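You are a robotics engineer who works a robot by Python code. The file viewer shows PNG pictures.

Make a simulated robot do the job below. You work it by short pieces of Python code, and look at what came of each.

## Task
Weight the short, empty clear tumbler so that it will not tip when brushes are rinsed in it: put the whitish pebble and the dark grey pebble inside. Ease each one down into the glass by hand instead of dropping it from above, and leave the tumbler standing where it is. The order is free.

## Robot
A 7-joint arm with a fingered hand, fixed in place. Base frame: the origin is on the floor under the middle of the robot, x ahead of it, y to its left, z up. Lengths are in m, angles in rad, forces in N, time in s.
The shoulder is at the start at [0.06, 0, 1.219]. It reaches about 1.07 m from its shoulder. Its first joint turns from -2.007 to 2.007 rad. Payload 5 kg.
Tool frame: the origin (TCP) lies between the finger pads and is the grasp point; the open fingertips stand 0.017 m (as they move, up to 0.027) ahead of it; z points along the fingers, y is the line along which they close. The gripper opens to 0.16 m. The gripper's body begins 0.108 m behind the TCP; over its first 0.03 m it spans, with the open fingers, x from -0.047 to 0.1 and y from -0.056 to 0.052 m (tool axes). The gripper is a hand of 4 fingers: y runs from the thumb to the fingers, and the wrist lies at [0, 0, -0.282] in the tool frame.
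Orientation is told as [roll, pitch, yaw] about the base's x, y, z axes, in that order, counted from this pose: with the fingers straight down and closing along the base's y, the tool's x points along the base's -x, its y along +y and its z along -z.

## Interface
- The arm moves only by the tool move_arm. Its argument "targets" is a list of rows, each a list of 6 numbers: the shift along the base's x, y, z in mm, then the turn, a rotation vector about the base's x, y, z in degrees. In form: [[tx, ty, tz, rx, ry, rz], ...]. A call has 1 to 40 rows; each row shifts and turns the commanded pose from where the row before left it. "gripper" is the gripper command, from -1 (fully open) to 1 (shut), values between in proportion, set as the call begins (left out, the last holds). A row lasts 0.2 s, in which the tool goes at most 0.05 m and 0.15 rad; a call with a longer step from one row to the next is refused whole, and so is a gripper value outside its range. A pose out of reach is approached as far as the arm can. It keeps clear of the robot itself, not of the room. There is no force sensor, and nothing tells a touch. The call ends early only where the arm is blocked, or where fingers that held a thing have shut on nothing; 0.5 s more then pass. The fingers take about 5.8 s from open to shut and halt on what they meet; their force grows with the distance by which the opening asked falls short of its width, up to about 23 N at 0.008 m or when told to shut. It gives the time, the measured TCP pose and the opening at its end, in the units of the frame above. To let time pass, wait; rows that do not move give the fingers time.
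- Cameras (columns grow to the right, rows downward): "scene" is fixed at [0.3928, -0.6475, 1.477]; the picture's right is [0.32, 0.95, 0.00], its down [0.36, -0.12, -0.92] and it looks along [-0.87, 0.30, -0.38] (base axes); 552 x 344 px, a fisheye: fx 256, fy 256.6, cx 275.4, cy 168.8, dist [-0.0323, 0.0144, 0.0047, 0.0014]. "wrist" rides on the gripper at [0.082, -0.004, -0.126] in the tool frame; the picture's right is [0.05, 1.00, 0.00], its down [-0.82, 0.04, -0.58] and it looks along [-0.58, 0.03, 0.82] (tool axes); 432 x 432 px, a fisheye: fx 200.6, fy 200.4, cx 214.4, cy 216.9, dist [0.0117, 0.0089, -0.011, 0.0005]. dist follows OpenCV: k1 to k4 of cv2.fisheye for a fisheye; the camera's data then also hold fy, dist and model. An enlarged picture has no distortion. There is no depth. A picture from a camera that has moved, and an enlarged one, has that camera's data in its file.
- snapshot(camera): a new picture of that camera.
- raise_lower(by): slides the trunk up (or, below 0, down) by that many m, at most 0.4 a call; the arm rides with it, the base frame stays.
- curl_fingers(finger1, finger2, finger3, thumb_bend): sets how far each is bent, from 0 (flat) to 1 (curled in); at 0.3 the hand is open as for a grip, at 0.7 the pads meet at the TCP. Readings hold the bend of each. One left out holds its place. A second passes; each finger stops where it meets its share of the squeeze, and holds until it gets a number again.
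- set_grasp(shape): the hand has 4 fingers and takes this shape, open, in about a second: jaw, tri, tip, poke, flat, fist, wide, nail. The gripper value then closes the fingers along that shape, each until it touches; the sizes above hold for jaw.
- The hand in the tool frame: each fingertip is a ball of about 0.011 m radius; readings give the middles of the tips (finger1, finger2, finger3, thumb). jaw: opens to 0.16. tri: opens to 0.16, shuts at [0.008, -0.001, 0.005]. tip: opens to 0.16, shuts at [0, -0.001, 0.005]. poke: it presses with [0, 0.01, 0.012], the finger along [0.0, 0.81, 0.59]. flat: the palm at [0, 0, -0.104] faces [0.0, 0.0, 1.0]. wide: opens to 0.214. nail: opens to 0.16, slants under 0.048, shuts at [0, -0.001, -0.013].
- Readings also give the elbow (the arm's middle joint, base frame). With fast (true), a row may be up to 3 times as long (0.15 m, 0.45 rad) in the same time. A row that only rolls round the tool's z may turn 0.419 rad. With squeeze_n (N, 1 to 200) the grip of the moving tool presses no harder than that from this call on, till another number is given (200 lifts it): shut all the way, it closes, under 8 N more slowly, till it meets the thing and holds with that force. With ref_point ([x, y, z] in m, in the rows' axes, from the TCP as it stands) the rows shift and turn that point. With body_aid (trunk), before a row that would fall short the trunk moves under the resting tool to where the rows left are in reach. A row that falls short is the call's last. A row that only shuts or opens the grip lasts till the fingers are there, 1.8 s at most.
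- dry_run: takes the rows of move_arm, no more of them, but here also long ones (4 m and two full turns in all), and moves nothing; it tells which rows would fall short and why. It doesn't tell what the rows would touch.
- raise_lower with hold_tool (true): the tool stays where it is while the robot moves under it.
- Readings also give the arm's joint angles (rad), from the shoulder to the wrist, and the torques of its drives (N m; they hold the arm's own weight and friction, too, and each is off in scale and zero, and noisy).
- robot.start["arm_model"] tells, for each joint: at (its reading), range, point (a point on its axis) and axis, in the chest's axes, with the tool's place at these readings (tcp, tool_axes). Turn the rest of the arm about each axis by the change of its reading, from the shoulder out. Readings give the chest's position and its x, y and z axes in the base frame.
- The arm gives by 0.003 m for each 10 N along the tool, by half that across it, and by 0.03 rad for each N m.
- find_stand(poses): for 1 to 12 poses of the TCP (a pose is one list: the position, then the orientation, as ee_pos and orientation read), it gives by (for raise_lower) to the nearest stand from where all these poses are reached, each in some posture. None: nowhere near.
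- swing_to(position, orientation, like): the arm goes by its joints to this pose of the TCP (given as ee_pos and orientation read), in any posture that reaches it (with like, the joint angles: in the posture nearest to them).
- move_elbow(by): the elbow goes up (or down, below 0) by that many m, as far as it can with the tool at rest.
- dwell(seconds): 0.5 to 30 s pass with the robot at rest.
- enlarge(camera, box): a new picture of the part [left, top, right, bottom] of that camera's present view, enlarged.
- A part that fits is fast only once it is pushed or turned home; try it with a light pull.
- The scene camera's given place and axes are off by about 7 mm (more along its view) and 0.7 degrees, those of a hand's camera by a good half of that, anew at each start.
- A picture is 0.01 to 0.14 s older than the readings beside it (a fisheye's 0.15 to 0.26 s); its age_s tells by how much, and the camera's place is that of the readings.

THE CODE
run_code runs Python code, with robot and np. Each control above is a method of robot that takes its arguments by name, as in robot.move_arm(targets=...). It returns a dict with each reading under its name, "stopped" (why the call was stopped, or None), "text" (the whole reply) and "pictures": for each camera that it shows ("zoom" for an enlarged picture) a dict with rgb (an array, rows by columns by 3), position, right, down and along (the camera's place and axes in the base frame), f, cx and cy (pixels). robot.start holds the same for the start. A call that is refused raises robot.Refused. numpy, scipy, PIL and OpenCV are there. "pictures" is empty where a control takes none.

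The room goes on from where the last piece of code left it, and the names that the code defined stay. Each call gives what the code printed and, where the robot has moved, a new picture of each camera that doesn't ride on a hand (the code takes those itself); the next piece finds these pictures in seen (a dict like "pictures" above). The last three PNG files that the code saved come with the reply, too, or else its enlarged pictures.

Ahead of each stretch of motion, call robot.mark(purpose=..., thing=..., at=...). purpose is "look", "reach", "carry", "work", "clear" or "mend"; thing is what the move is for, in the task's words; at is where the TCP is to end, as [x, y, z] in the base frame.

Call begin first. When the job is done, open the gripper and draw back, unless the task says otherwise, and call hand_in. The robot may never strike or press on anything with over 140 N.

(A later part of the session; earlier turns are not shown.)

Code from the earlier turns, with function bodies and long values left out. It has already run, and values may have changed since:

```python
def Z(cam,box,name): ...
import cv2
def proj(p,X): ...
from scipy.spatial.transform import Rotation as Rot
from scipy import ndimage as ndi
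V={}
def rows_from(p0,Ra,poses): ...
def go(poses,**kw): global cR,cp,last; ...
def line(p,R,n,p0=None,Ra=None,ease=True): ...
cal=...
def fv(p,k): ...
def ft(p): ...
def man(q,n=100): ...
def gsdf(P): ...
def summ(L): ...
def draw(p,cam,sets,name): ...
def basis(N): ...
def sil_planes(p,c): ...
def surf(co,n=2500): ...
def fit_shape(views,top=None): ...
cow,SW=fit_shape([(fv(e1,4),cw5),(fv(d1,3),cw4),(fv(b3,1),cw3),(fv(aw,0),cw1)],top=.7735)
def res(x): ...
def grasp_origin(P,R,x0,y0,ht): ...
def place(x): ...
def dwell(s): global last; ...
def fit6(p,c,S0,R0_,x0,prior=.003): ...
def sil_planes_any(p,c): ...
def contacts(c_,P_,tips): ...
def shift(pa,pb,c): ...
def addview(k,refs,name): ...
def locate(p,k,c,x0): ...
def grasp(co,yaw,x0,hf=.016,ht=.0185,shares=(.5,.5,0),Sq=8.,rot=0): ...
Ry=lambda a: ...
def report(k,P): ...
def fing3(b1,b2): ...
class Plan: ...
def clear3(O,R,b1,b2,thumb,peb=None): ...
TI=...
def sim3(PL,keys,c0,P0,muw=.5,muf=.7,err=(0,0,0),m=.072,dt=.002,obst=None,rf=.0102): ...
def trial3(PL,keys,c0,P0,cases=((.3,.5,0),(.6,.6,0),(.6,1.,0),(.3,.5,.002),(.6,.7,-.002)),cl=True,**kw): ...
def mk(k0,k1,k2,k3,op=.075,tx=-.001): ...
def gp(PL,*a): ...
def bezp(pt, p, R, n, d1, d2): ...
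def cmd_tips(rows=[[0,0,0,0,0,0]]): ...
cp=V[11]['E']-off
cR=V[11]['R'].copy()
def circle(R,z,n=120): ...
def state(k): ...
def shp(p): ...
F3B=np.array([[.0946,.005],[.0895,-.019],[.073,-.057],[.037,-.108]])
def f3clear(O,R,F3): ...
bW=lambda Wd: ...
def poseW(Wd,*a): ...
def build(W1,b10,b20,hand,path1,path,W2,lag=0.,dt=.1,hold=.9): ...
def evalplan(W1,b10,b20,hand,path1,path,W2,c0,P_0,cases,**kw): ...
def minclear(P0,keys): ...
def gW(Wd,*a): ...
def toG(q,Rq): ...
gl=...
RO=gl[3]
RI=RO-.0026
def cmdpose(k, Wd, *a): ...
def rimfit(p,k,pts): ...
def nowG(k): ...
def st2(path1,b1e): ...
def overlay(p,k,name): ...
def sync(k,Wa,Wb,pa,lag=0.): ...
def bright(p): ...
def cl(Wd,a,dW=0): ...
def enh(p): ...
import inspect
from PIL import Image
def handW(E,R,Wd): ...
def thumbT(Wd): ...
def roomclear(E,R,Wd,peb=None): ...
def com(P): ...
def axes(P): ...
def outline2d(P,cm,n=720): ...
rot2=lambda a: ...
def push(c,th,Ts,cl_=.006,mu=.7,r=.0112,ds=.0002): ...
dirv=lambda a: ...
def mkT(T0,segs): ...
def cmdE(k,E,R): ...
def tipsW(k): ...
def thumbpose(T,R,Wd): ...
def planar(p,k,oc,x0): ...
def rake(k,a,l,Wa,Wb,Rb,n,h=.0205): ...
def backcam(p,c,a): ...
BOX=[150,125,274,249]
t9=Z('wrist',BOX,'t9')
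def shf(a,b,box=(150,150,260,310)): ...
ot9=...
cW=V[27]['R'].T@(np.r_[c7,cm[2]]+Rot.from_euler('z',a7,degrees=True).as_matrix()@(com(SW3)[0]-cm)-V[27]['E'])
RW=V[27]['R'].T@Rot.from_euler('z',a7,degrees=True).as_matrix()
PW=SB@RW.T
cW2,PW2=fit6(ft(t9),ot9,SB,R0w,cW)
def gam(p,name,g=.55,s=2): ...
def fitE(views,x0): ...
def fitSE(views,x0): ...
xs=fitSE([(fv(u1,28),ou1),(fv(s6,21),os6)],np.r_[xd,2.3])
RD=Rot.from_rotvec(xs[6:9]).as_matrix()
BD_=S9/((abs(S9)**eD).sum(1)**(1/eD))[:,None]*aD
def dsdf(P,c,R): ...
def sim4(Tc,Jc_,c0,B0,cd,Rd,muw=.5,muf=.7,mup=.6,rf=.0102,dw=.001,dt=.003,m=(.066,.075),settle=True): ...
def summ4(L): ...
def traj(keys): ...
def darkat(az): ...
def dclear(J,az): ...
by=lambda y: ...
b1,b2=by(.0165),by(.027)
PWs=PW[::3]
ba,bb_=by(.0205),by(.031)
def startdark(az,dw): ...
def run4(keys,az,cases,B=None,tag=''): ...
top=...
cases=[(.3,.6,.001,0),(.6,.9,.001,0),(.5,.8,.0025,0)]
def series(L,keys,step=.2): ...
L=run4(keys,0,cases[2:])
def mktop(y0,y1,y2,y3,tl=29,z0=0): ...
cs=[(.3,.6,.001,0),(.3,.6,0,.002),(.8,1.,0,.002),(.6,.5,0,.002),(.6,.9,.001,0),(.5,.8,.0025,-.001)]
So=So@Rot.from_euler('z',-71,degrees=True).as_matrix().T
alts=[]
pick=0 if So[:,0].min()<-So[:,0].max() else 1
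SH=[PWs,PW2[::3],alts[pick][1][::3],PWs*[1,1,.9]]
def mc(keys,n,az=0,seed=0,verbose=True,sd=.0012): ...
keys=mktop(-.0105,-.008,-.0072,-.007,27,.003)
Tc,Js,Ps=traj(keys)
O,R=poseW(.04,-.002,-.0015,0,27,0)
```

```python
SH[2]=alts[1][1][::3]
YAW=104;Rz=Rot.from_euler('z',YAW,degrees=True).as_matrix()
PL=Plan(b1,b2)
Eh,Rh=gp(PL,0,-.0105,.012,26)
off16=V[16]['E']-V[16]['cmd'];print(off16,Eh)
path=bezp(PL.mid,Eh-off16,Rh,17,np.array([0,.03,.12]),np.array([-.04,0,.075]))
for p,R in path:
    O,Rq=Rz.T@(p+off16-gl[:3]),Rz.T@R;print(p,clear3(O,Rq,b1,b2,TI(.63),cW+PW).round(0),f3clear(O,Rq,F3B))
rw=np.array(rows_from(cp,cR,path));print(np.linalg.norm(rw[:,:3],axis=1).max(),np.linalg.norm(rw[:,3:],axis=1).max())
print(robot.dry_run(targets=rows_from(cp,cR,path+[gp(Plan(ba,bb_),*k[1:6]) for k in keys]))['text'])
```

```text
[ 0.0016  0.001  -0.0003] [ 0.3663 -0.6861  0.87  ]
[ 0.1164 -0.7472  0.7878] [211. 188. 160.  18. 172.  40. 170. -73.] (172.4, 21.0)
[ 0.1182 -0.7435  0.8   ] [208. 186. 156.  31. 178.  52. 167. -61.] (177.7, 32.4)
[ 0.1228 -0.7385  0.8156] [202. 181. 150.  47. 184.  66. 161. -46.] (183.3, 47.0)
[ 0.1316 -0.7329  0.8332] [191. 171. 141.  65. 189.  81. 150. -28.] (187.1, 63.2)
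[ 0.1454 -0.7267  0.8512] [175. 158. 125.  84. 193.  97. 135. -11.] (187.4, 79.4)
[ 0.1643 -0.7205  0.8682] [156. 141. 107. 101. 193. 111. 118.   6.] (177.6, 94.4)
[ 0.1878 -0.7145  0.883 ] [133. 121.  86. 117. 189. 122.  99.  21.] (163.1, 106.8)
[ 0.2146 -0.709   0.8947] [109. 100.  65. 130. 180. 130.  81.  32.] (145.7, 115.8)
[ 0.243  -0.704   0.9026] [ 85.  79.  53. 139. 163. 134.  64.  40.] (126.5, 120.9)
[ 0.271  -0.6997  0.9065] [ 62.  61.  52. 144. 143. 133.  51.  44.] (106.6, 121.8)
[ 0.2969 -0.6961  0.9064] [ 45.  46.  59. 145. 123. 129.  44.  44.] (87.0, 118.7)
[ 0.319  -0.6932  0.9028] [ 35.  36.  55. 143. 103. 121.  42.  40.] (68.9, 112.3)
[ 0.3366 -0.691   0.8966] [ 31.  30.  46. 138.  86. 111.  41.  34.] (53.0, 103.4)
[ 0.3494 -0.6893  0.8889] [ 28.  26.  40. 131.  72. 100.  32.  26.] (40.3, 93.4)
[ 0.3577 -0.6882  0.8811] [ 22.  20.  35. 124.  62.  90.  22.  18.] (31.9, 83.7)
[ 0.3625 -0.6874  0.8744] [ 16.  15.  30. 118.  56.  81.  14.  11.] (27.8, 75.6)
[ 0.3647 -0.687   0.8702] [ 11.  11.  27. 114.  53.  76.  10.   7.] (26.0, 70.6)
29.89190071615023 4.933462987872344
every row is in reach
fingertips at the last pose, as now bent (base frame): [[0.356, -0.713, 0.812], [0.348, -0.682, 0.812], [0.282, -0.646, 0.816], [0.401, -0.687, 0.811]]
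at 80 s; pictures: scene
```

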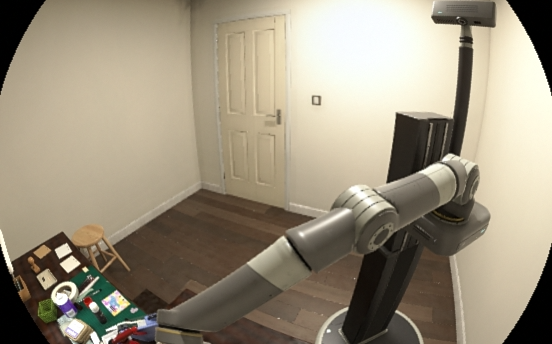

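```python
robot.mark(purpose='carry',thing='whitish pebble',at=gp(Plan(ba,bb_),0,-.007,-.029,-3)[0].tolist())
go(path)
w29=addview(29,[13,16,17,21],'w29');V[29]['cR']=cR.copy()
u2=Z('wrist',BOX,'u2');print(shf(t9,u2,(120,115,290,340)))
u3=Z('wrist',[160,95,340,275],'u3');gam(u3,'u3',.75)
def tipsG(k): return np.array([Rz.T@(V[k]['E']+V[k]['R']@np.array(c)-gl[:3]) for c in V[k]['st']['fingertips']])
print(tipsG(29));state(29)
```

```text
{'stopped': None, 'time': 83.7, 'ee_pos': [0.3669, -0.6866, 0.8705], 'orientation': [-0.431, -0.146, 1.51], 'width': 0.0256, 'bend': [0.68, 0.62, 0.27, 0.62], 'fingertips': [[0.0294, 0.0152, 0.0051], [0.0003, 0.0254, 0.0061], [-0.03, 0.0938, 0.0045], [-0.0003, -0.0272, 0.0034]], 'joint angles': [1.447, 1.306, 0.328, 0.824, -0.182, 1.232, 1.457], 'joint torques': [-0.79, -35.62, 3.86, -10.85, 0.93, 0.43, -0.2]}
cam-derived tcp [ 0.3681 -0.6868  0.8703] cmd [ 0.3647 -0.687   0.8702] rot err deg [0.0138 0.1119 0.1535]
cal [-0.005   0.0029  0.002  -0.001  -0.0025 -0.0025  0.7493] matches [32, 40, 39, 36] E [ 0.3668 -0.6872  0.8701] E-cmd [ 0.0021 -0.0001 -0.0002]
u2 3.14 times; it has an f, cx and cy of its own (432, 432, 3) {'position': [0.3135, -0.7817, 0.9729], 'right': [-0.9056, 0.0629, -0.4194], 'down': [-0.2354, 0.7479, 0.6206], 'along': [0.3528, 0.6608, -0.6625], 'f': 629.0, 'cx': 224.6, 'cy': 323.8, 'age_s': 0.17}
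(-2, 2, 0.536)
u3 1.85 times; it has an f, cx and cy of its own (432, 432, 3) {'position': [0.3135, -0.7817, 0.9729], 'right': [-0.9056, 0.0629, -0.4194], 'down': [-0.2354, 0.7479, 0.6206], 'along': [0.3528, 0.6608, -0.6625], 'f': 371.9, 'cx': 118.2, 'cy': 303.9, 'age_s': 0.17}
[[-0.0169 -0.0113  0.0139]
 [ 0.014  -0.0118  0.013 ]
 [ 0.0653  0.0377 -0.0094]
 [-0.003  -0.0554  0.0372]]
tips mid in glass frame [-0.0011 -0.0106  0.0121] rot err [ 0.0163  0.0602 -0.192 ]
at 84 s; pictures: scene, w29.png, u2.png, u3.png
```

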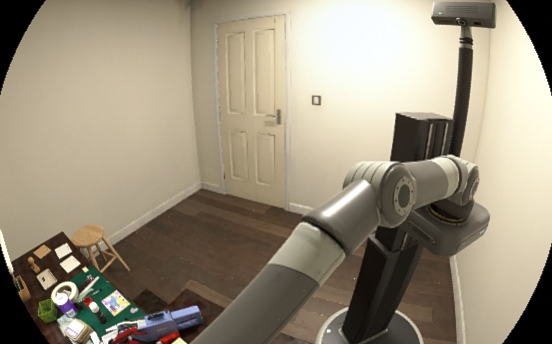

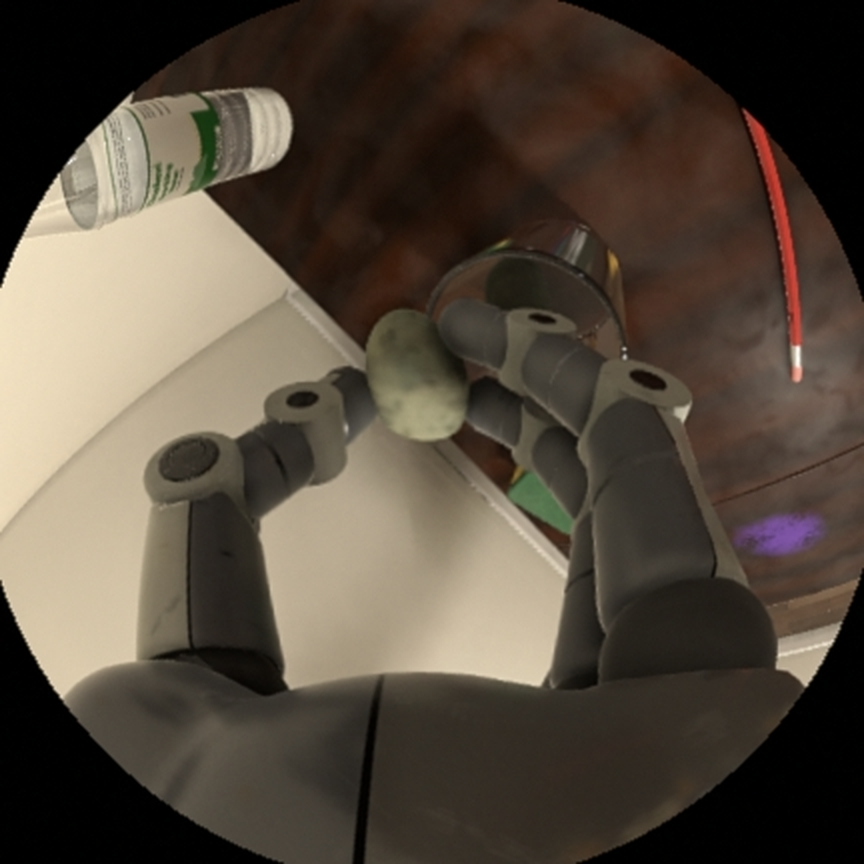

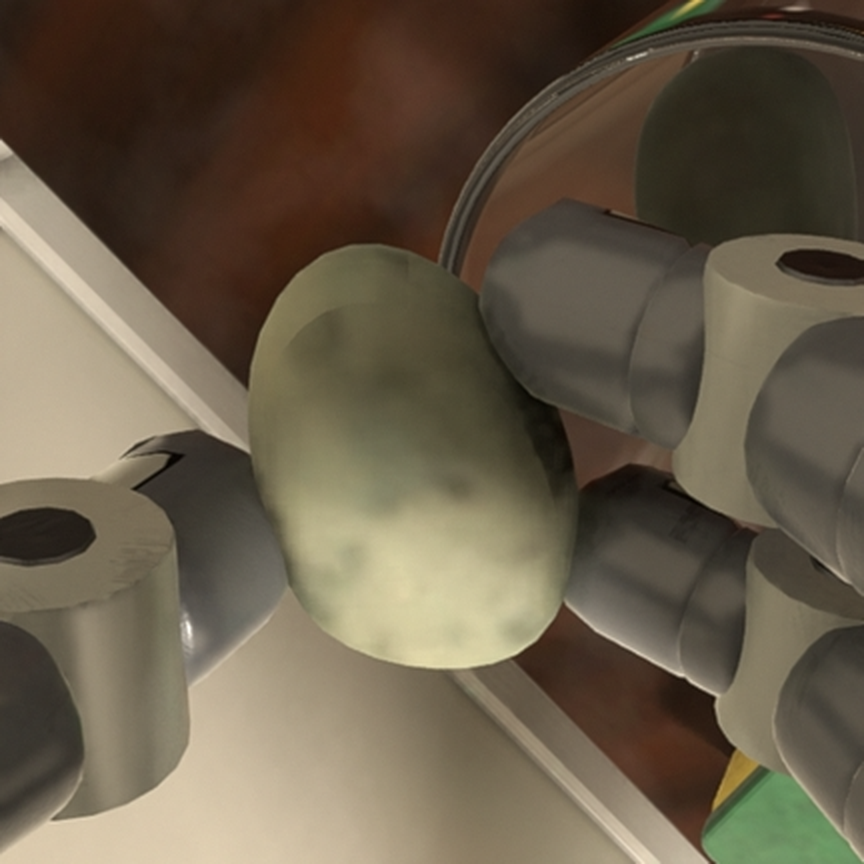

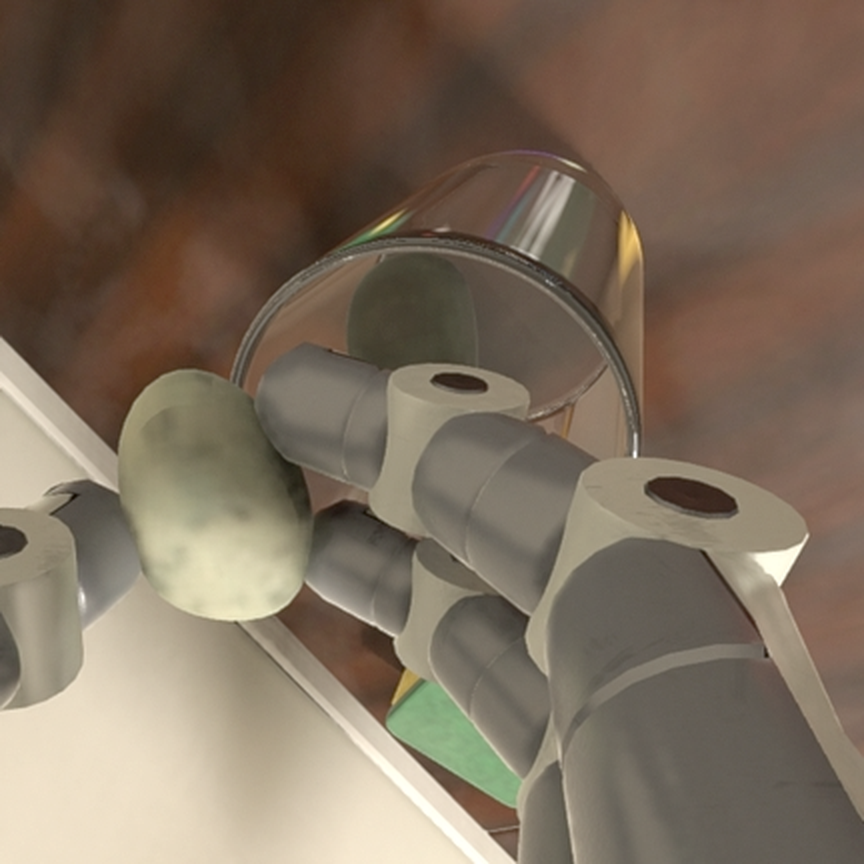

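```python
def rimedge(p,k,angs,name):
    # outer edge of the rim, refined by the darkest radial band near the model circle
    g=cv2.GaussianBlur(cv2.cvtColor(p['rgb'],cv2.COLOR_RGB2GRAY).astype(np.float32),(0,0),.7);c=fv(p,k);rr=np.arange(.032,.046,.0001);rows=[]
    for a in np.radians(angs):
        X=gl[:3]+(np.c_[rr*np.cos(a),rr*np.sin(a),0*rr])@Rz.T;uv=proj(c,X);rows.append(ndi.map_coordinates(g,uv[:,::-1].T,order=1))
    A_=np.array(rows).T;A_=np.clip((A_/255)**.6*330,0,255).astype(np.uint8);A_=cv2.cvtColor(cv2.resize(A_,(len(angs)*5,560),interpolation=cv2.INTER_CUBIC),cv2.COLOR_GRAY2RGB)
    for r in (RI,RO): A_[int((r-.032)/.0001*4),::6]=(255,0,0)
    Image.fromarray(A_).save(name+'.png')
rimedge(u3,29,np.arange(70,290),'o2')
G=lambda p,g=.7:dict(p,rgb=(255*(p['rgb']/255.)**g).astype(np.uint8))
draw(G(u3),fv(u3,29),[(circle(RO,gl[2]-.001),(0,255,255),0),(circle(RI,gl[2]-.001),(255,0,0),0),(circle(gl[4],cal[6]),(255,255,0),0),(xs[:3]+BD_@(Rot.from_euler('z',100,degrees=True).as_matrix()@RD).T,(0,255,0),1)],'o1')
rimfit(u3,29,[(231,375),(244,333),(275,292),(320,259),(380,238),(440,235),(500,247),(560,279),(605,325),(630,375),(641,425),(640,452)])
```

```text
rim centre [ 0.3381 -0.7002] shift in glass frame [0.0001 0.0002] res [-0.3  0.1 -0.1 -0.1 -0.1 -0.   0.2  0.2  0.1 -0.2 -0.2 -0.3]
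at 84 s; pictures: o2.png, o1.png
```

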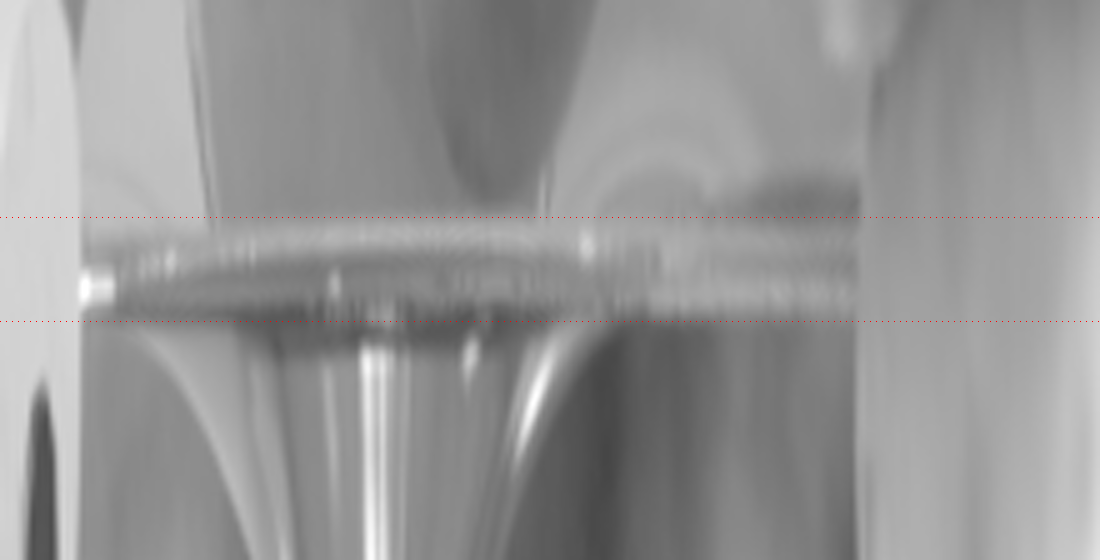

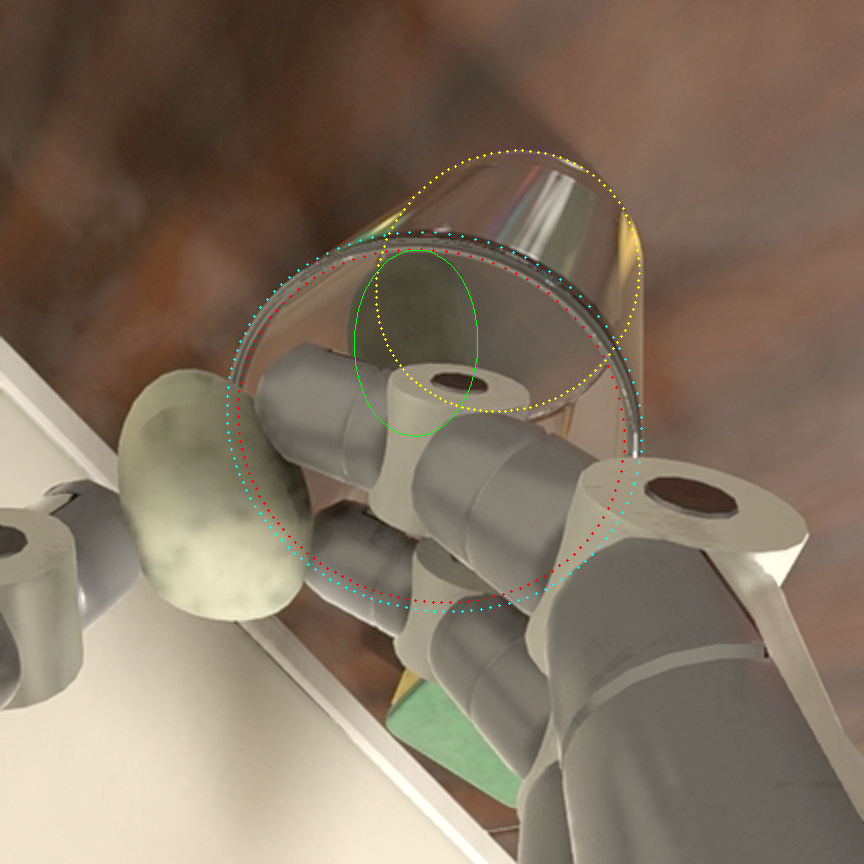

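```python
keys=mktop(-.0115,-.0085,-.008,-.0075,27,.0028);Tc,Js,Ps=traj(keys);O,R,_=Ps[0]
print([clear3(O,R,b1,b2,TI(.63),c_+P_).round(1)[6] for c_,P_ in ((cW,PW),(cW2,PW2),alts[1])],O+R@cW)
for ey in (-.004,-.002,0,.002,.003):
    for j in (0,2):
        for muw,muf in ((.3,.6),(.8,.9)):
            e=np.array([0,ey,0]);L=sim4(Tc,Js+e,O+R@(cW if j==0 else alts[1][0])+e,SH[j]@R.T,*startdark(0,.001),muw=muw,muf=muf,dw=-.0003,rf=.010);print(ey,j,muw,round(sim4.gap0,4),summ4(L))
```

```text
[np.float64(1.2), np.float64(1.7), np.float64(-0.1)] [ 0.0003 -0.0328  0.013 ]
-0.004 0 0.3 0.0001 drop 17 (t0.0) vmax 0.18@0.1 F 0.06@0.0 white [ -2. -50.  -8.] dark [  1. -19. -60.] vend 0.000
-0.004 0 0.8 0.0001 drop 79 (t0.0) vmax 1.07@0.3 F 0.05@0.0 white [ -9. -65. -68.] dark [  1. -19. -60.] vend 0.000
Traceback (most recent call last):
  File "code120", line 6, in <module>
    e=np.array([0,ey,0]);L=sim4(Tc,Js+e,O+R@(cW if j==0 else alts[1][0])+e,SH[j]@R.T,*startdark(0,.001),muw=muw,muf=muf,dw=-.0003,rf=.010);print(ey,j,muw,round(sim4.gap0,4),summ4(L))
                                                                                                                                                                             ~~~~~^^^
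  File "code112", line 60, in summ4
    f=ndi.uniform_filter1d(L[:,5],33);lc=np.nonzero(L[:,7])[0][-1]
                                         ~~~~~~~~~~~~~~~~~~~~~^^^^
IndexError: index -1 is out of bounds for axis 0 with size 0
at 84 s; pictures: none, as the robot has not moved
```

```python
src=inspect.getsource(sim4).replace('def sim4','def sim5').replace('sim4.gap0','sim5.gap0').replace("""            for f in(0,1):
                for l in(0,1):""","""            for f in(0,1,2):
                rf=rf0+.002*(f==2)
                for l in(0,1):""").replace("    v=np.zeros(12)","    rf0=rf;v=np.zeros(12)")
exec(src)
def traj5(keys):
    Tc,Js,Ps=traj(keys);Th=np.array([O+np.c_[np.zeros(4),TI(max(.3,q[6]+.012))[[0,1,2,2]]]@R.T for O,R,q in Ps]);return Tc,np.concatenate([Js,Th[:,None]],1),Ps
def mk5(ty,tl,gap=.001,j=0,end=True):
    # hand stands still while the fingers open from half-released to W=.036; ty is the tips' place afterwards
    c_,P_=((cW,PW),(cW2,PW2),alts[1])[j];P1=Plan(ba,bb_)
    for tz in np.arange(.01,-.02,-.0002):
        O,R=P1.pose(0,ty,tz,tl)
        if gsdf(O+(c_+P_)@R.T)[0].min()<gap: break
    bm=(.6*b1+.4*ba,.6*b2+.4*bb_);m=O+R@Plan(*bm).mid
    return [(0,*m,tl,0,*bm),(.2,0,ty,tz,tl,0,ba,bb_),(.7,0,ty,tz,tl,0,ba,bb_)],c_,P_
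for tl in (27,33):
  for ty in (-.014,-.0125,-.011,-.0095,-.008,-.0065,-.005,-.0035,-.002):
    o=[]
    for j in (0,2):
        for gap in (.0003,.002):
            keys,c_,P_=mk5(ty,tl,gap,j);Tc,Js,Ps=traj5(keys);O,R,_=Ps[0]
            for muw,muf in ((.3,.6),(.8,.9)):
                L=sim5(Tc,Js,O+R@c_,P_[::3]@R.T,*startdark(0,.001),muw=muw,muf=muf,dw=0,rf=.010);o.append('OUT' if L[-1,2]<-.037 else 'in' if L[-1,3]<-.01 else f'{L[-1,2]*1000:.0f}')
    print(tl,ty,round(keys[1][3],4),o,clear3(*Ps[-1][:2],ba,bb_,TI(.61)).round(1)[:2])
```

```text
27 -0.014 0.0046 ['OUT', 'OUT', 'OUT', 'OUT', 'OUT', 'OUT', 'OUT', 'OUT'] [6.2 6.2]
27 -0.0125 0.0042 ['OUT', '-35', 'OUT', 'OUT', 'OUT', 'OUT', 'OUT', 'OUT'] [7. 7.]
27 -0.011 0.004 ['-33', '-34', '-34', '-35', 'OUT', '-35', 'OUT', 'OUT'] [7.8 7.1]
27 -0.0095 0.0038 ['-32', '-32', '-33', '-33', '-34', '-33', 'OUT', '-34'] [8.6 6.4]
27 -0.008 0.0032 ['-30', '-30', '-30', '-31', '-32', '-32', '-33', '-32'] [9.1 5.4]
27 -0.0065 0.0028 ['-28', '-29', '-29', '-29', '-31', '-30', '-35', '-31'] [9.3 4.6]
27 -0.005 0.0022 ['-27', '-28', '-26', '-29', '-30', '-30', '-31', '-30'] [7.9 3.5]
27 -0.0035 0.0014 ['in', 'in', 'in', 'in', '-28', '-27', '-28', '-28'] [6.4 2.2]
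27 -0.002 0.0006 ['in', 'in', 'in', 'in', '-26', '-26', '-27', '-27'] [4.8 1. ]
33 -0.014 0.002 ['OUT', 'OUT', 'OUT', 'OUT', 'OUT', 'OUT', 'OUT', 'OUT'] [5.6 5.2]
33 -0.0125 0.0018 ['-34', '-34', 'OUT', 'OUT', 'OUT', '-35', 'OUT', 'OUT'] [6.5 4.6]
33 -0.011 0.0014 ['-33', '-32', '-33', '-33', 'OUT', '-34', 'OUT', 'OUT'] [7.3 3.7]
33 -0.0095 0.001 ['-31', '-32', '-32', '-32', '-32', '-32', 'OUT', '-34'] [6.7 2.8]
33 -0.008 0.0004 ['-29', '-29', '-29', '-30', '-31', '-31', '-32', '-32'] [5.3 1.7]
33 -0.0065 -0.0004 ['-27', '-28', '-28', '-29', '-30', '-29', '-32', '-30'] [3.8 0.5]
33 -0.005 -0.001 ['-27', '-26', '-27', '-27', '-29', '-29', '-30', '-30'] [ 2.4 -0.7]
33 -0.0035 -0.002 ['in', 'in', 'in', '-26', '-27', '-27', '-27', '-27'] [ 0.8 -2.1]
33 -0.002 -0.003 ['in', 'in', 'in', 'in', '-25', '-25', '-26', '-26'] [-0.9 -3.6]
at 84 s; pictures: none, as the robot has not moved
```

```python
P1=Plan(ba,bb_)
Eo,Ro=gp(P1,.0003,-.0068,0.0,29);po,Rc=cmdE(29,Eo,Ro)
print(Rz.T@(po-cp));path=line(po,Rc,4)
t=robot.dry_run(targets=rows_from(cp,cR,path))['text'];assert t.startswith('every'),t
go(path)
w30=addview(30,[16,17,29],'w30');V[30]['cR']=cR.copy()
u4=Z('wrist',[160,95,340,275],'u4')
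draw(G(u4),fv(u4,30),[(circle(RO,gl[2]),(0,255,255),0),(circle(gl[4],cal[6]),(255,255,0),0)],'o1')
O,R=nowG(30);print('tips after opening',O+R@P1.mid,'com',O+R@cW,O+R@alts[1][0],[gsdf(O+(c_+P_)@R.T)[0].min().round(4) for c_,P_ in ((cW,PW),alts[1])],clear3(O,R,ba,bb_,TI(.61)).round(1))
```

```text
[ 0.0002  0.0015 -0.0093]
{'stopped': None, 'time': 85.0, 'ee_pos': [0.3662, -0.6858, 0.8618], 'orientation': [-0.478, -0.164, 1.518], 'width': 0.026, 'bend': [0.68, 0.62, 0.27, 0.62], 'fingertips': [[0.0294, 0.0152, 0.0051], [0.0003, 0.0254, 0.0061], [-0.03, 0.0938, 0.0045], [-0.0003, -0.0272, 0.0034]], 'joint angles': [1.471, 1.339, 0.353, 0.803, -0.159, 1.239, 1.415], 'joint torques': [-0.34, -34.16, 4.43, -9.73, 0.55, 0.28, -0.14]}
cam-derived tcp [ 0.3656 -0.6865  0.8609] cmd [ 0.3632 -0.6873  0.861 ] rot err deg [ 0.1094  0.3408 -0.0301]
cal [-0.005   0.0028  0.0019 -0.0011 -0.0025 -0.0026  0.7494] matches [33, 34, 68] E [ 0.3648 -0.6863  0.8613] E-cmd [0.0015 0.0009 0.0003]
u4 1.85 times; it has an f, cx and cy of its own (432, 432, 3) {'position': [0.3062, -0.7828, 0.9594], 'right': [-0.8846, 0.0691, -0.4613], 'down': [-0.2651, 0.7391, 0.6192], 'along': [0.3838, 0.67, -0.6354], 'f': 371.9, 'cx': 118.2, 'cy': 303.9, 'age_s': 0.17}
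tips after opening [ 0.0014 -0.0064  0.0005] com [ 0.0004 -0.0308  0.0133] [-0.002  -0.0314  0.013 ] [np.float64(0.0024), np.float64(0.0009)] [  7.1   1.6  22.7 109.8  50.3  62.6]
at 85 s; pictures: scene, w30.png, u4.png, o1.png
```

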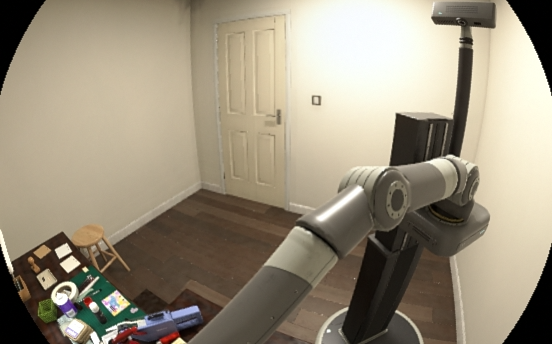

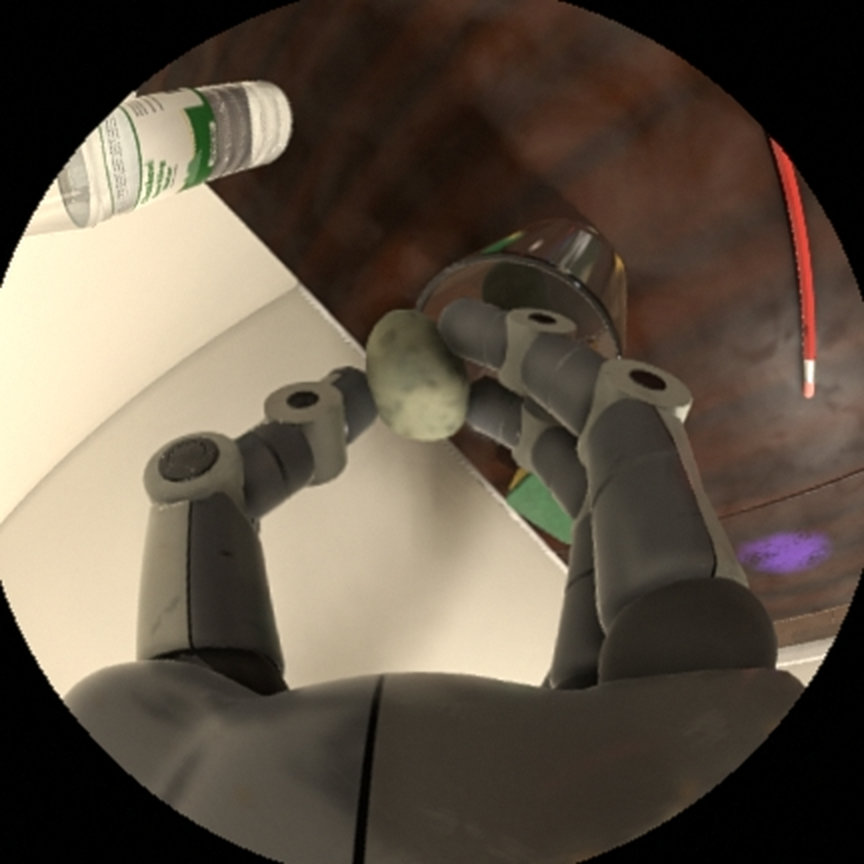

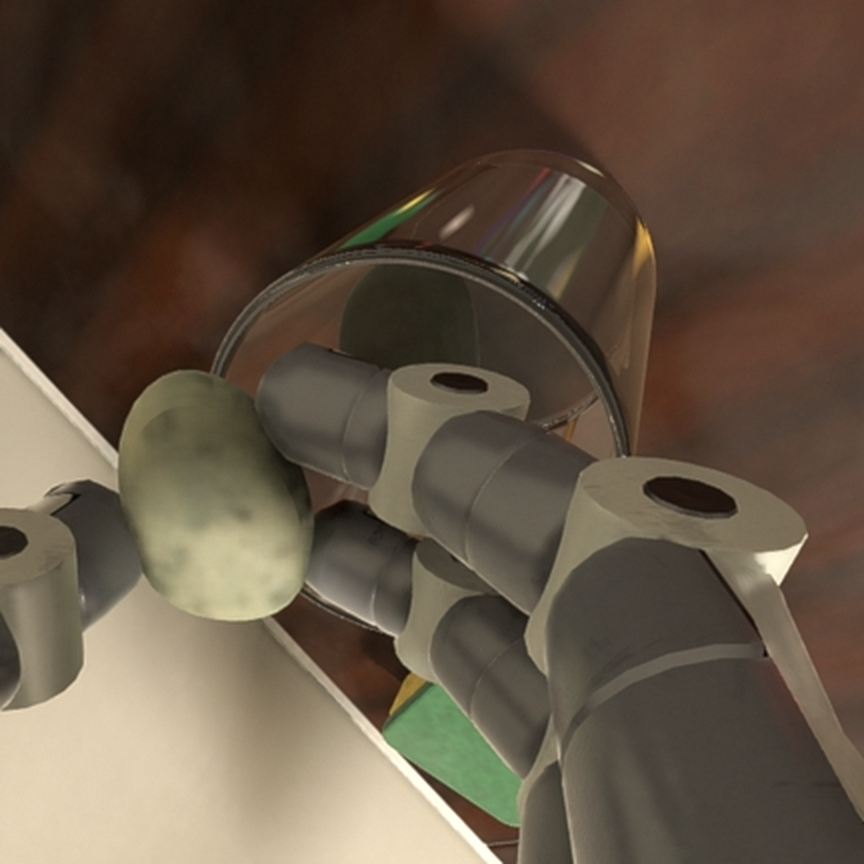

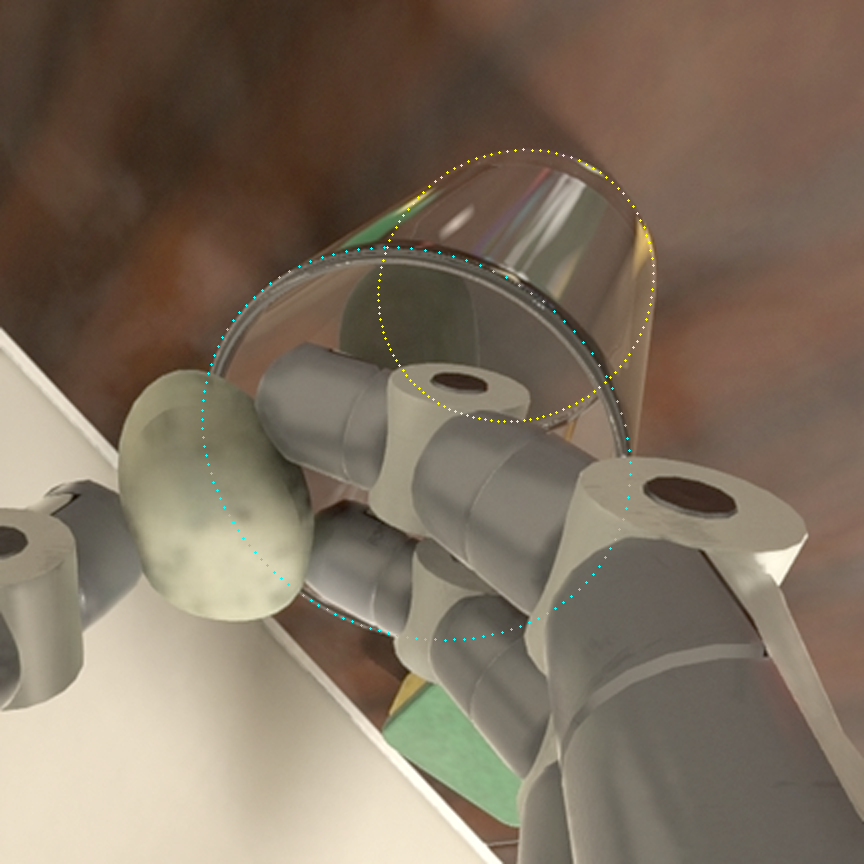

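```python
pq=cp+Rz@[-.001,-.0003,-.0012]
path=[(pq,cR)]*2
t=robot.dry_run(targets=rows_from(cp,cR,path))['text'];assert t.startswith('every'),t
go(path,gripper=1-2*.0335/.16)
w31=addview(31,[17,29,30],'w31');V[31]['cR']=cR.copy()
u5=Z('wrist',[160,95,340,275],'u5');u6=Z('wrist',BOX,'u6')
draw(G(u5),fv(u5,31),[(circle(RO,gl[2]),(0,255,255),0),(circle(gl[4],cal[6]),(255,255,0),0)],'o1');print(tipsG(31))
```

```text
{'stopped': None, 'time': 85.8, 'ee_pos': [0.3661, -0.6869, 0.8585], 'orientation': [-0.476, -0.164, 1.518], 'width': 0.0322, 'bend': [0.66, 0.61, 0.27, 0.61], 'fingertips': [[0.03, 0.0176, 0.006], [0.0004, 0.0291, 0.0058], [-0.03, 0.0938, 0.0045], [0.0, -0.03, 0.0042]], 'joint angles': [1.468, 1.346, 0.349, 0.792, -0.161, 1.244, 1.414], 'joint torques': [-0.44, -34.19, 3.75, -9.94, 0.69, 0.55, -0.1]}
cam-derived tcp [ 0.3663 -0.6866  0.8586] cmd [ 0.3638 -0.6882  0.8598] rot err deg [ 0.0541  0.2831 -0.0234]
cal [-0.005   0.0028  0.0018 -0.0011 -0.0025 -0.0027  0.7495] matches [32, 64, 74] E [ 0.3657 -0.6873  0.8586] E-cmd [ 0.0019  0.0009 -0.0012]
u5 1.85 times; it has an f, cx and cy of its own (432, 432, 3) {'position': [0.3068, -0.7828, 0.9571], 'right': [-0.8841, 0.0686, -0.4623], 'down': [-0.2658, 0.7397, 0.6182], 'along': [0.3843, 0.6695, -0.6357], 'f': 371.9, 'cx': 118.2, 'cy': 303.9, 'age_s': 0.17}
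u6 3.14 times; it has an f, cx and cy of its own (432, 432, 3) {'position': [0.3068, -0.7828, 0.9571], 'right': [-0.8841, 0.0686, -0.4623], 'down': [-0.2658, 0.7397, 0.6182], 'along': [0.3843, 0.6695, -0.6357], 'f': 629.0, 'cx': 224.6, 'cy': 323.8, 'age_s': 0.17}
[[-0.0166 -0.0094 -0.0005]
 [ 0.0152 -0.0083 -0.0008]
 [ 0.0652  0.0372 -0.024 ]
 [-0.004  -0.0566  0.0275]]
at 86 s; pictures: scene, u5.png, u6.png, o1.png
```

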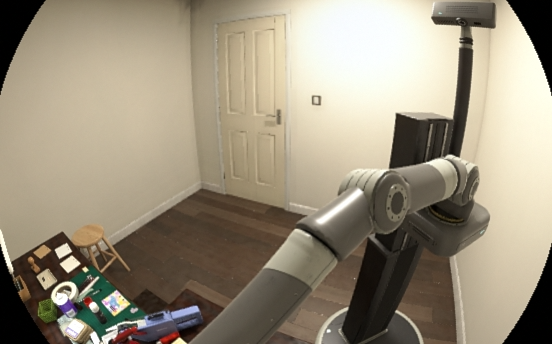

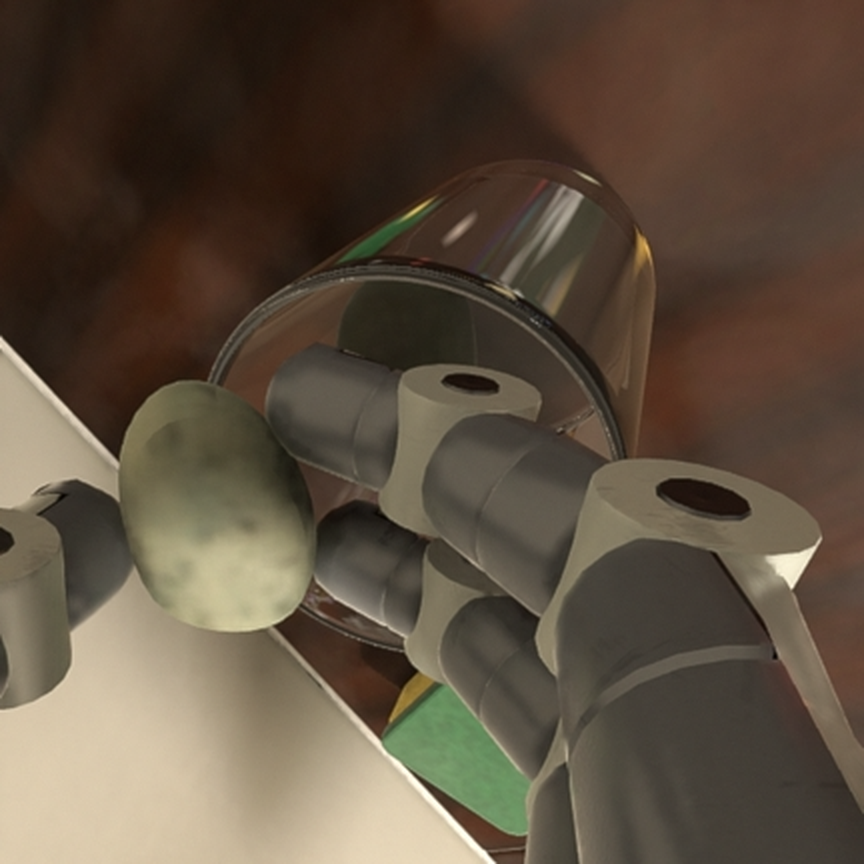

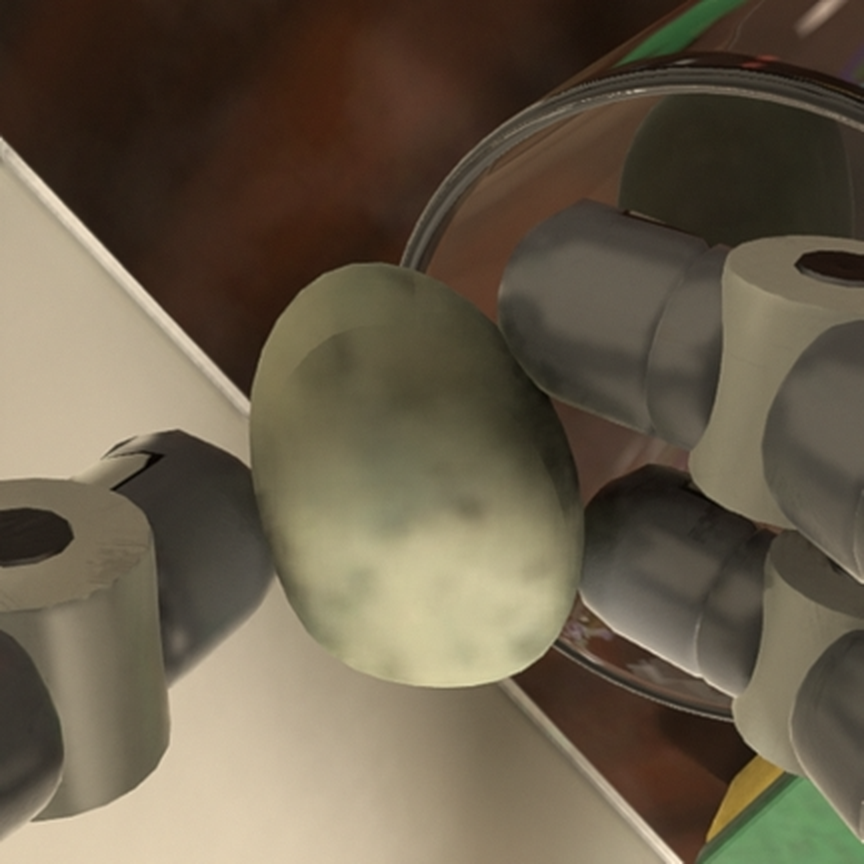

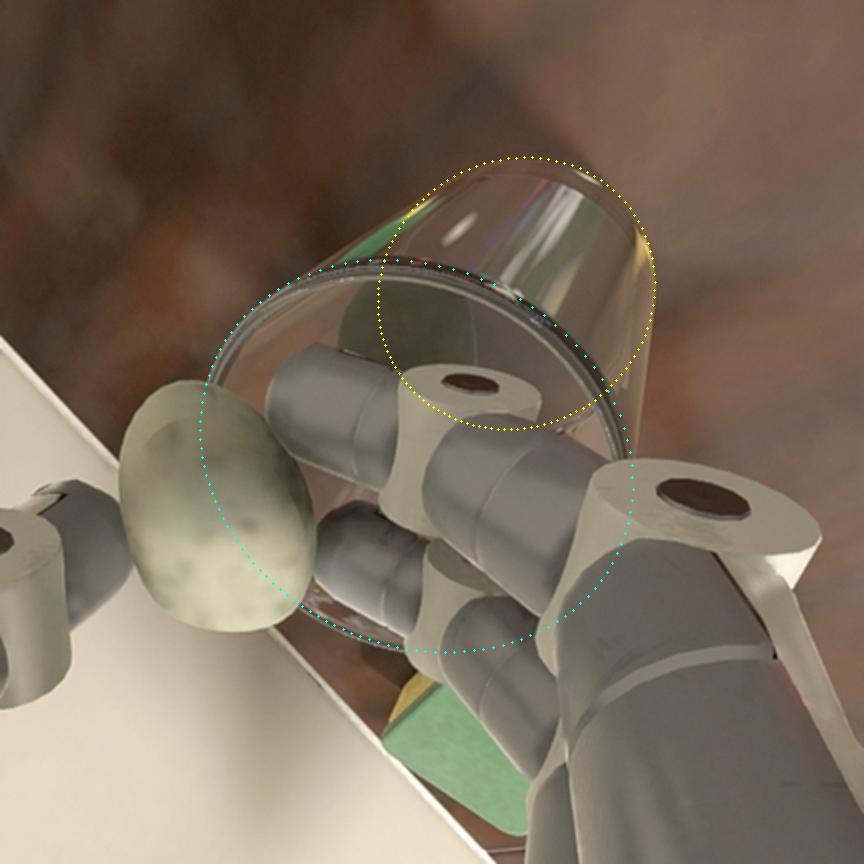

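```python
g31=rimfit(u5,31,[(208,381),(228,337),(262,303),(305,279),(360,265),(420,264),(480,279),(540,312),(585,358),(613,408),(627,455),(310,616),(350,638),(400,651)])
ou6=man([(365,263),(405,267),(445,285),(480,312),(515,355),(548,402),(570,452),(583,510),(580,575),(562,630),(535,664),(495,683),(440,688),(390,682),(345,665),(310,637),(285,595),(266,540),(253,480),(250,425),(257,365),(277,318),(305,286),(335,269)])
gl[:2]=g31
fits=[fit6(ft(u6),ou6,P_,np.eye(3),c_) for c_,P_ in ((cW,PW),alts[1])]
O,R=nowG(31);bc=(by(.0184),by(.029));print('tips',O+R@Plan(*bc).mid)
for c_,P_ in fits: print(O+R@c_,gsdf(O+(c_+P_)@R.T)[0].min());contacts(c_,P_,last['fingertips'])
m0=O+R@Plan(*bc).mid
def mk6(y1,y2,y3): return [(0,*m0,28.8,0,*bc),(.2,m0[0],m0[1]+.0017,m0[2]-.001,28.8,0,ba,bb_),(.6,0,y1,-.0055,23,0,ba,bb_),(1.,0,y2,-.010,14,0,ba,bb_),(1.4,0,y3,-.016,6,0,ba,bb_),(1.8,0,y3,-.023,1,0,ba,bb_),(2.2,0,y3+.001,-.029,-2,0,ba,bb_),(2.4,0,y3+.001,-.029,-2,0,ba,bb_)]
def mc5(keys,n,seed=0,sd=.001):
    rng=np.random.default_rng(seed);Tc,Js,Ps=traj5(keys);O,R,_=Ps[0];out=[]
    print(np.min([clear3(O_,R_,q[5],q[6],TI(max(.3,q[6]+.012))) for O_,R_,q in Ps],0).round(1))
    for i in range(n):
        muw=rng.uniform(.25,.8);muf=rng.uniform(.5,1.);dw=rng.uniform(0,.0025);e=rng.normal(0,sd,3);rf=rng.uniform(.0095,.0106);c_,P_=fits[i%2]
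        L=sim5(Tc,Js+e*np.clip((Tc-.2)/.6,0,1)[:,None,None,None],O+R@c_,P_[::3]@R.T,*startdark(0,dw+.001),muw=muw,muf=muf,mup=muw+.1,dw=dw,rf=rf);out.append(L)
        print(i%2,np.round([muw,muf],2).tolist(),np.round(np.r_[dw,rf,e]*1000,1).tolist(),summ4(L))
    return out
for a in ((-.006,-.006,-.0065),(-.0065,-.007,-.007)):
    print(a);_=mc5(mk6(*a),14)
```

```text
rim centre [ 0.3384 -0.6996] shift in glass frame [ 0.0006 -0.0002] res [-0.   0.3  0.1  0.   0.1  0.4  0.6  0.6  0.3 -0.  -0.1  0.6  1.1  0.4]
c [0.006  0.     0.0039] rot [-0.3387 -1.7685 -0.2611] rms 0.00028
c [ 0.0078 -0.0011  0.0048] rot [ 0.1433 -0.0913 -0.2597] rms 0.0002
tips [-0.001  -0.0086 -0.0012]
[-0.0003 -0.0296  0.0132] 0.003177767580156105
   -1.4 [0.669  0.7413 0.0531]
   -1.2 [ 0.0497  0.9982 -0.0346]
   -0.9 [-0.1549 -0.9793  0.13  ]
[-0.0025 -0.0304  0.0126] 0.0008287927435765459
   -1.4 [0.5564 0.8216 0.124 ]
   -0.4 [0.0361 0.9869 0.157 ]
   -2.0 [-0.2068 -0.9745 -0.0867]
(-0.006, -0.006, -0.0065)
[ 4.9  0.  10.6 46.5 40.5 59.6]
0 [0.6, 0.63] [0.1, 10.2, 0.1, -0.5, 0.4] drop 0 (t2.4) vmax 0.18@0.0 F 0.72@0.6 white [ -0. -22. -14.] dark [  1. -19. -60.] vend 0.000
1 [0.65, 0.77] [2.3, 9.5, -0.6, 0.0, -2.3] drop 0 (t2.4) vmax 0.14@0.0 F 0.41@0.0 white [ -1. -20. -11.] dark [  0. -16. -60.] vend 0.000
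0 [0.65, 0.59] [2.2, 9.5, -0.3, 0.4, 1.0] drop 0 (t2.4) vmax 0.15@0.0 F 0.32@2.4 white [ -0. -19. -13.] dark [  0. -17. -60.] vend 0.000
1 [0.32, 0.84] [1.6, 10.6, 0.9, 0.1, -0.7] drop 0 (t2.4) vmax 0.20@0.0 F 0.58@0.0 white [ -0. -21.  -8.] dark [  1. -17. -60.] vend 0.000
0 [0.63, 0.83] [1.7, 10.1, -0.2, -0.2, 0.5] drop 0 (t2.4) vmax 0.12@0.0 F 0.27@2.4 white [  0. -20. -10.] dark [  0. -17. -60.] vend 0.000
1 [0.42, 0.74] [2.2, 9.9, 0.8, 1.5, -1.3] drop 0 (t2.4) vmax 0.17@0.0 F 0.56@0.0 white [ -1. -20. -10.] dark [  1. -17. -60.] vend 0.000
0 [0.58, 0.67] [1.0, 9.6, -0.3, 1.5, 2.0] drop 0 (t2.4) vmax 0.18@0.0 F 0.39@2.4 white [ -0. -21. -16.] dark [  1. -18. -60.] vend 0.000
1 [0.71, 0.89] [0.6, 9.7, -0.0, 0.7, -1.3] drop 0 (t2.4) vmax 0.12@0.0 F 0.32@2.4 white [ -1. -22. -12.] dark [  0. -18. -60.] vend 0.000
0 [0.5, 0.9] [0.6, 9.6, -0.7, -0.4, -1.2] drop 0 (t2.4) vmax 0.17@0.0 F 0.29@2.4 white [ -0. -21. -12.] dark [  1. -18. -60.] vend 0.000
1 [0.57, 0.65] [1.7, 9.6, 1.6, 1.3, 0.6] drop 0 (t2.4) vmax 0.12@0.0 F 0.38@0.0 white [  0. -21. -10.] dark [  1. -17. -60.] vend 0.000
0 [0.6, 0.96] [1.1, 10.5, -0.6, 1.8, -1.3] drop 0 (t2.4) vmax 0.14@0.1 F 0.29@2.4 white [ -0. -21. -13.] dark [  1. -18. -60.] vend 0.000
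1 [0.5, 0.88] [1.2, 10.3, 0.2, -0.6, -0.4] drop 0 (t2.4) vmax 0.13@0.0 F 0.40@0.0 white [ -1. -21.  -8.] dark [  1. -18. -60.] vend 0.000
0 [0.64, 0.97] [0.3, 9.5, 1.3, -0.8, 1.7] drop 0 (t2.4) vmax 0.19@0.0 F 1.34@0.7 white [  1. -22.  -9.] dark [  1. -19. -60.] vend 0.000
1 [0.73, 0.99] [2.4, 10.4, 0.2, 1.0, 0.2] drop 0 (t2.4) vmax 0.24@0.0 F 0.65@0.0 white [ -1. -20.  -8.] dark [  0. -16. -60.] vend 0.000
(-0.0065, -0.007, -0.007)
[ 4.9  0.3 11.4 46.5 40.3 59.6]
0 [0.6, 0.63] [0.1, 10.2, 0.1, -0.5, 0.4] drop 0 (t2.4) vmax 0.18@0.0 F 1.57@0.8 white [ -0. -22. -14.] dark [  1. -19. -60.] vend 0.000
1 [0.65, 0.77] [2.3, 9.5, -0.6, 0.0, -2.3] drop 0 (t2.4) vmax 0.14@0.0 F 0.41@0.0 white [ -1. -20. -10.] dark [  0. -16. -60.] vend 0.000
0 [0.65, 0.59] [2.2, 9.5, -0.3, 0.4, 1.0] drop 0 (t2.4) vmax 0.15@0.0 F 0.28@2.4 white [ -0. -19. -11.] dark [  0. -17. -60.] vend 0.000
1 [0.32, 0.84] [1.6, 10.6, 0.9, 0.1, -0.7] drop 0 (t2.4) vmax 0.20@0.0 F 0.58@0.0 white [  0. -21.  -8.] dark [  1. -17. -60.] vend 0.000
0 [0.63, 0.83] [1.7, 10.1, -0.2, -0.2, 0.5] drop 0 (t2.4) vmax 0.12@0.0 F 0.68@0.6 white [  0. -20.  -9.] dark [  0. -17. -60.] vend 0.000
1 [0.42, 0.74] [2.2, 9.9, 0.8, 1.5, -1.3] drop 0 (t2.4) vmax 0.17@0.0 F 0.56@0.0 white [ -1. -20. -10.] dark [  1. -17. -60.] vend 0.000
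0 [0.58, 0.67] [1.0, 9.6, -0.3, 1.5, 2.0] drop 0 (t2.4) vmax 0.18@0.0 F 0.35@2.4 white [ -0. -21. -14.] dark [  1. -18. -60.] vend 0.000
1 [0.71, 0.89] [0.6, 9.7, -0.0, 0.7, -1.3] drop 0 (t2.4) vmax 0.12@0.0 F 0.34@2.4 white [ -1. -21. -11.] dark [  0. -18. -60.] vend 0.000
0 [0.5, 0.9] [0.6, 9.6, -0.7, -0.4, -1.2] drop 0 (t2.4) vmax 0.17@0.0 F 0.56@0.5 white [ -0. -21. -11.] dark [  1. -18. -60.] vend 0.000
1 [0.57, 0.65] [1.7, 9.6, 1.6, 1.3, 0.6] drop 0 (t2.4) vmax 0.12@0.0 F 0.38@0.0 white [  0. -21.  -9.] dark [  1. -17. -60.] vend 0.000
0 [0.6, 0.96] [1.1, 10.5, -0.6, 1.8, -1.3] drop 0 (t2.4) vmax 0.14@0.1 F 0.30@2.4 white [ -1. -21. -12.] dark [  1. -18. -60.] vend 0.000
1 [0.5, 0.88] [1.2, 10.3, 0.2, -0.6, -0.4] drop 0 (t2.4) vmax 0.13@0.0 F 0.74@0.8 white [ -1. -21.  -8.] dark [  1. -18. -60.] vend 0.000
0 [0.64, 0.97] [0.3, 9.5, 1.3, -0.8, 1.7] drop 0 (t2.4) vmax 0.19@0.0 F 1.55@0.6 white [  1. -22. -10.] dark [  1. -19. -60.] vend 0.000
1 [0.73, 0.99] [2.4, 10.4, 0.2, 1.0, 0.2] drop 0 (t2.4) vmax 0.24@0.0 F 0.65@0.0 white [ -1. -20.  -7.] dark [  0. -16. -60.] vend 0.000
at 86 s; pictures: none, as the robot has not moved
```

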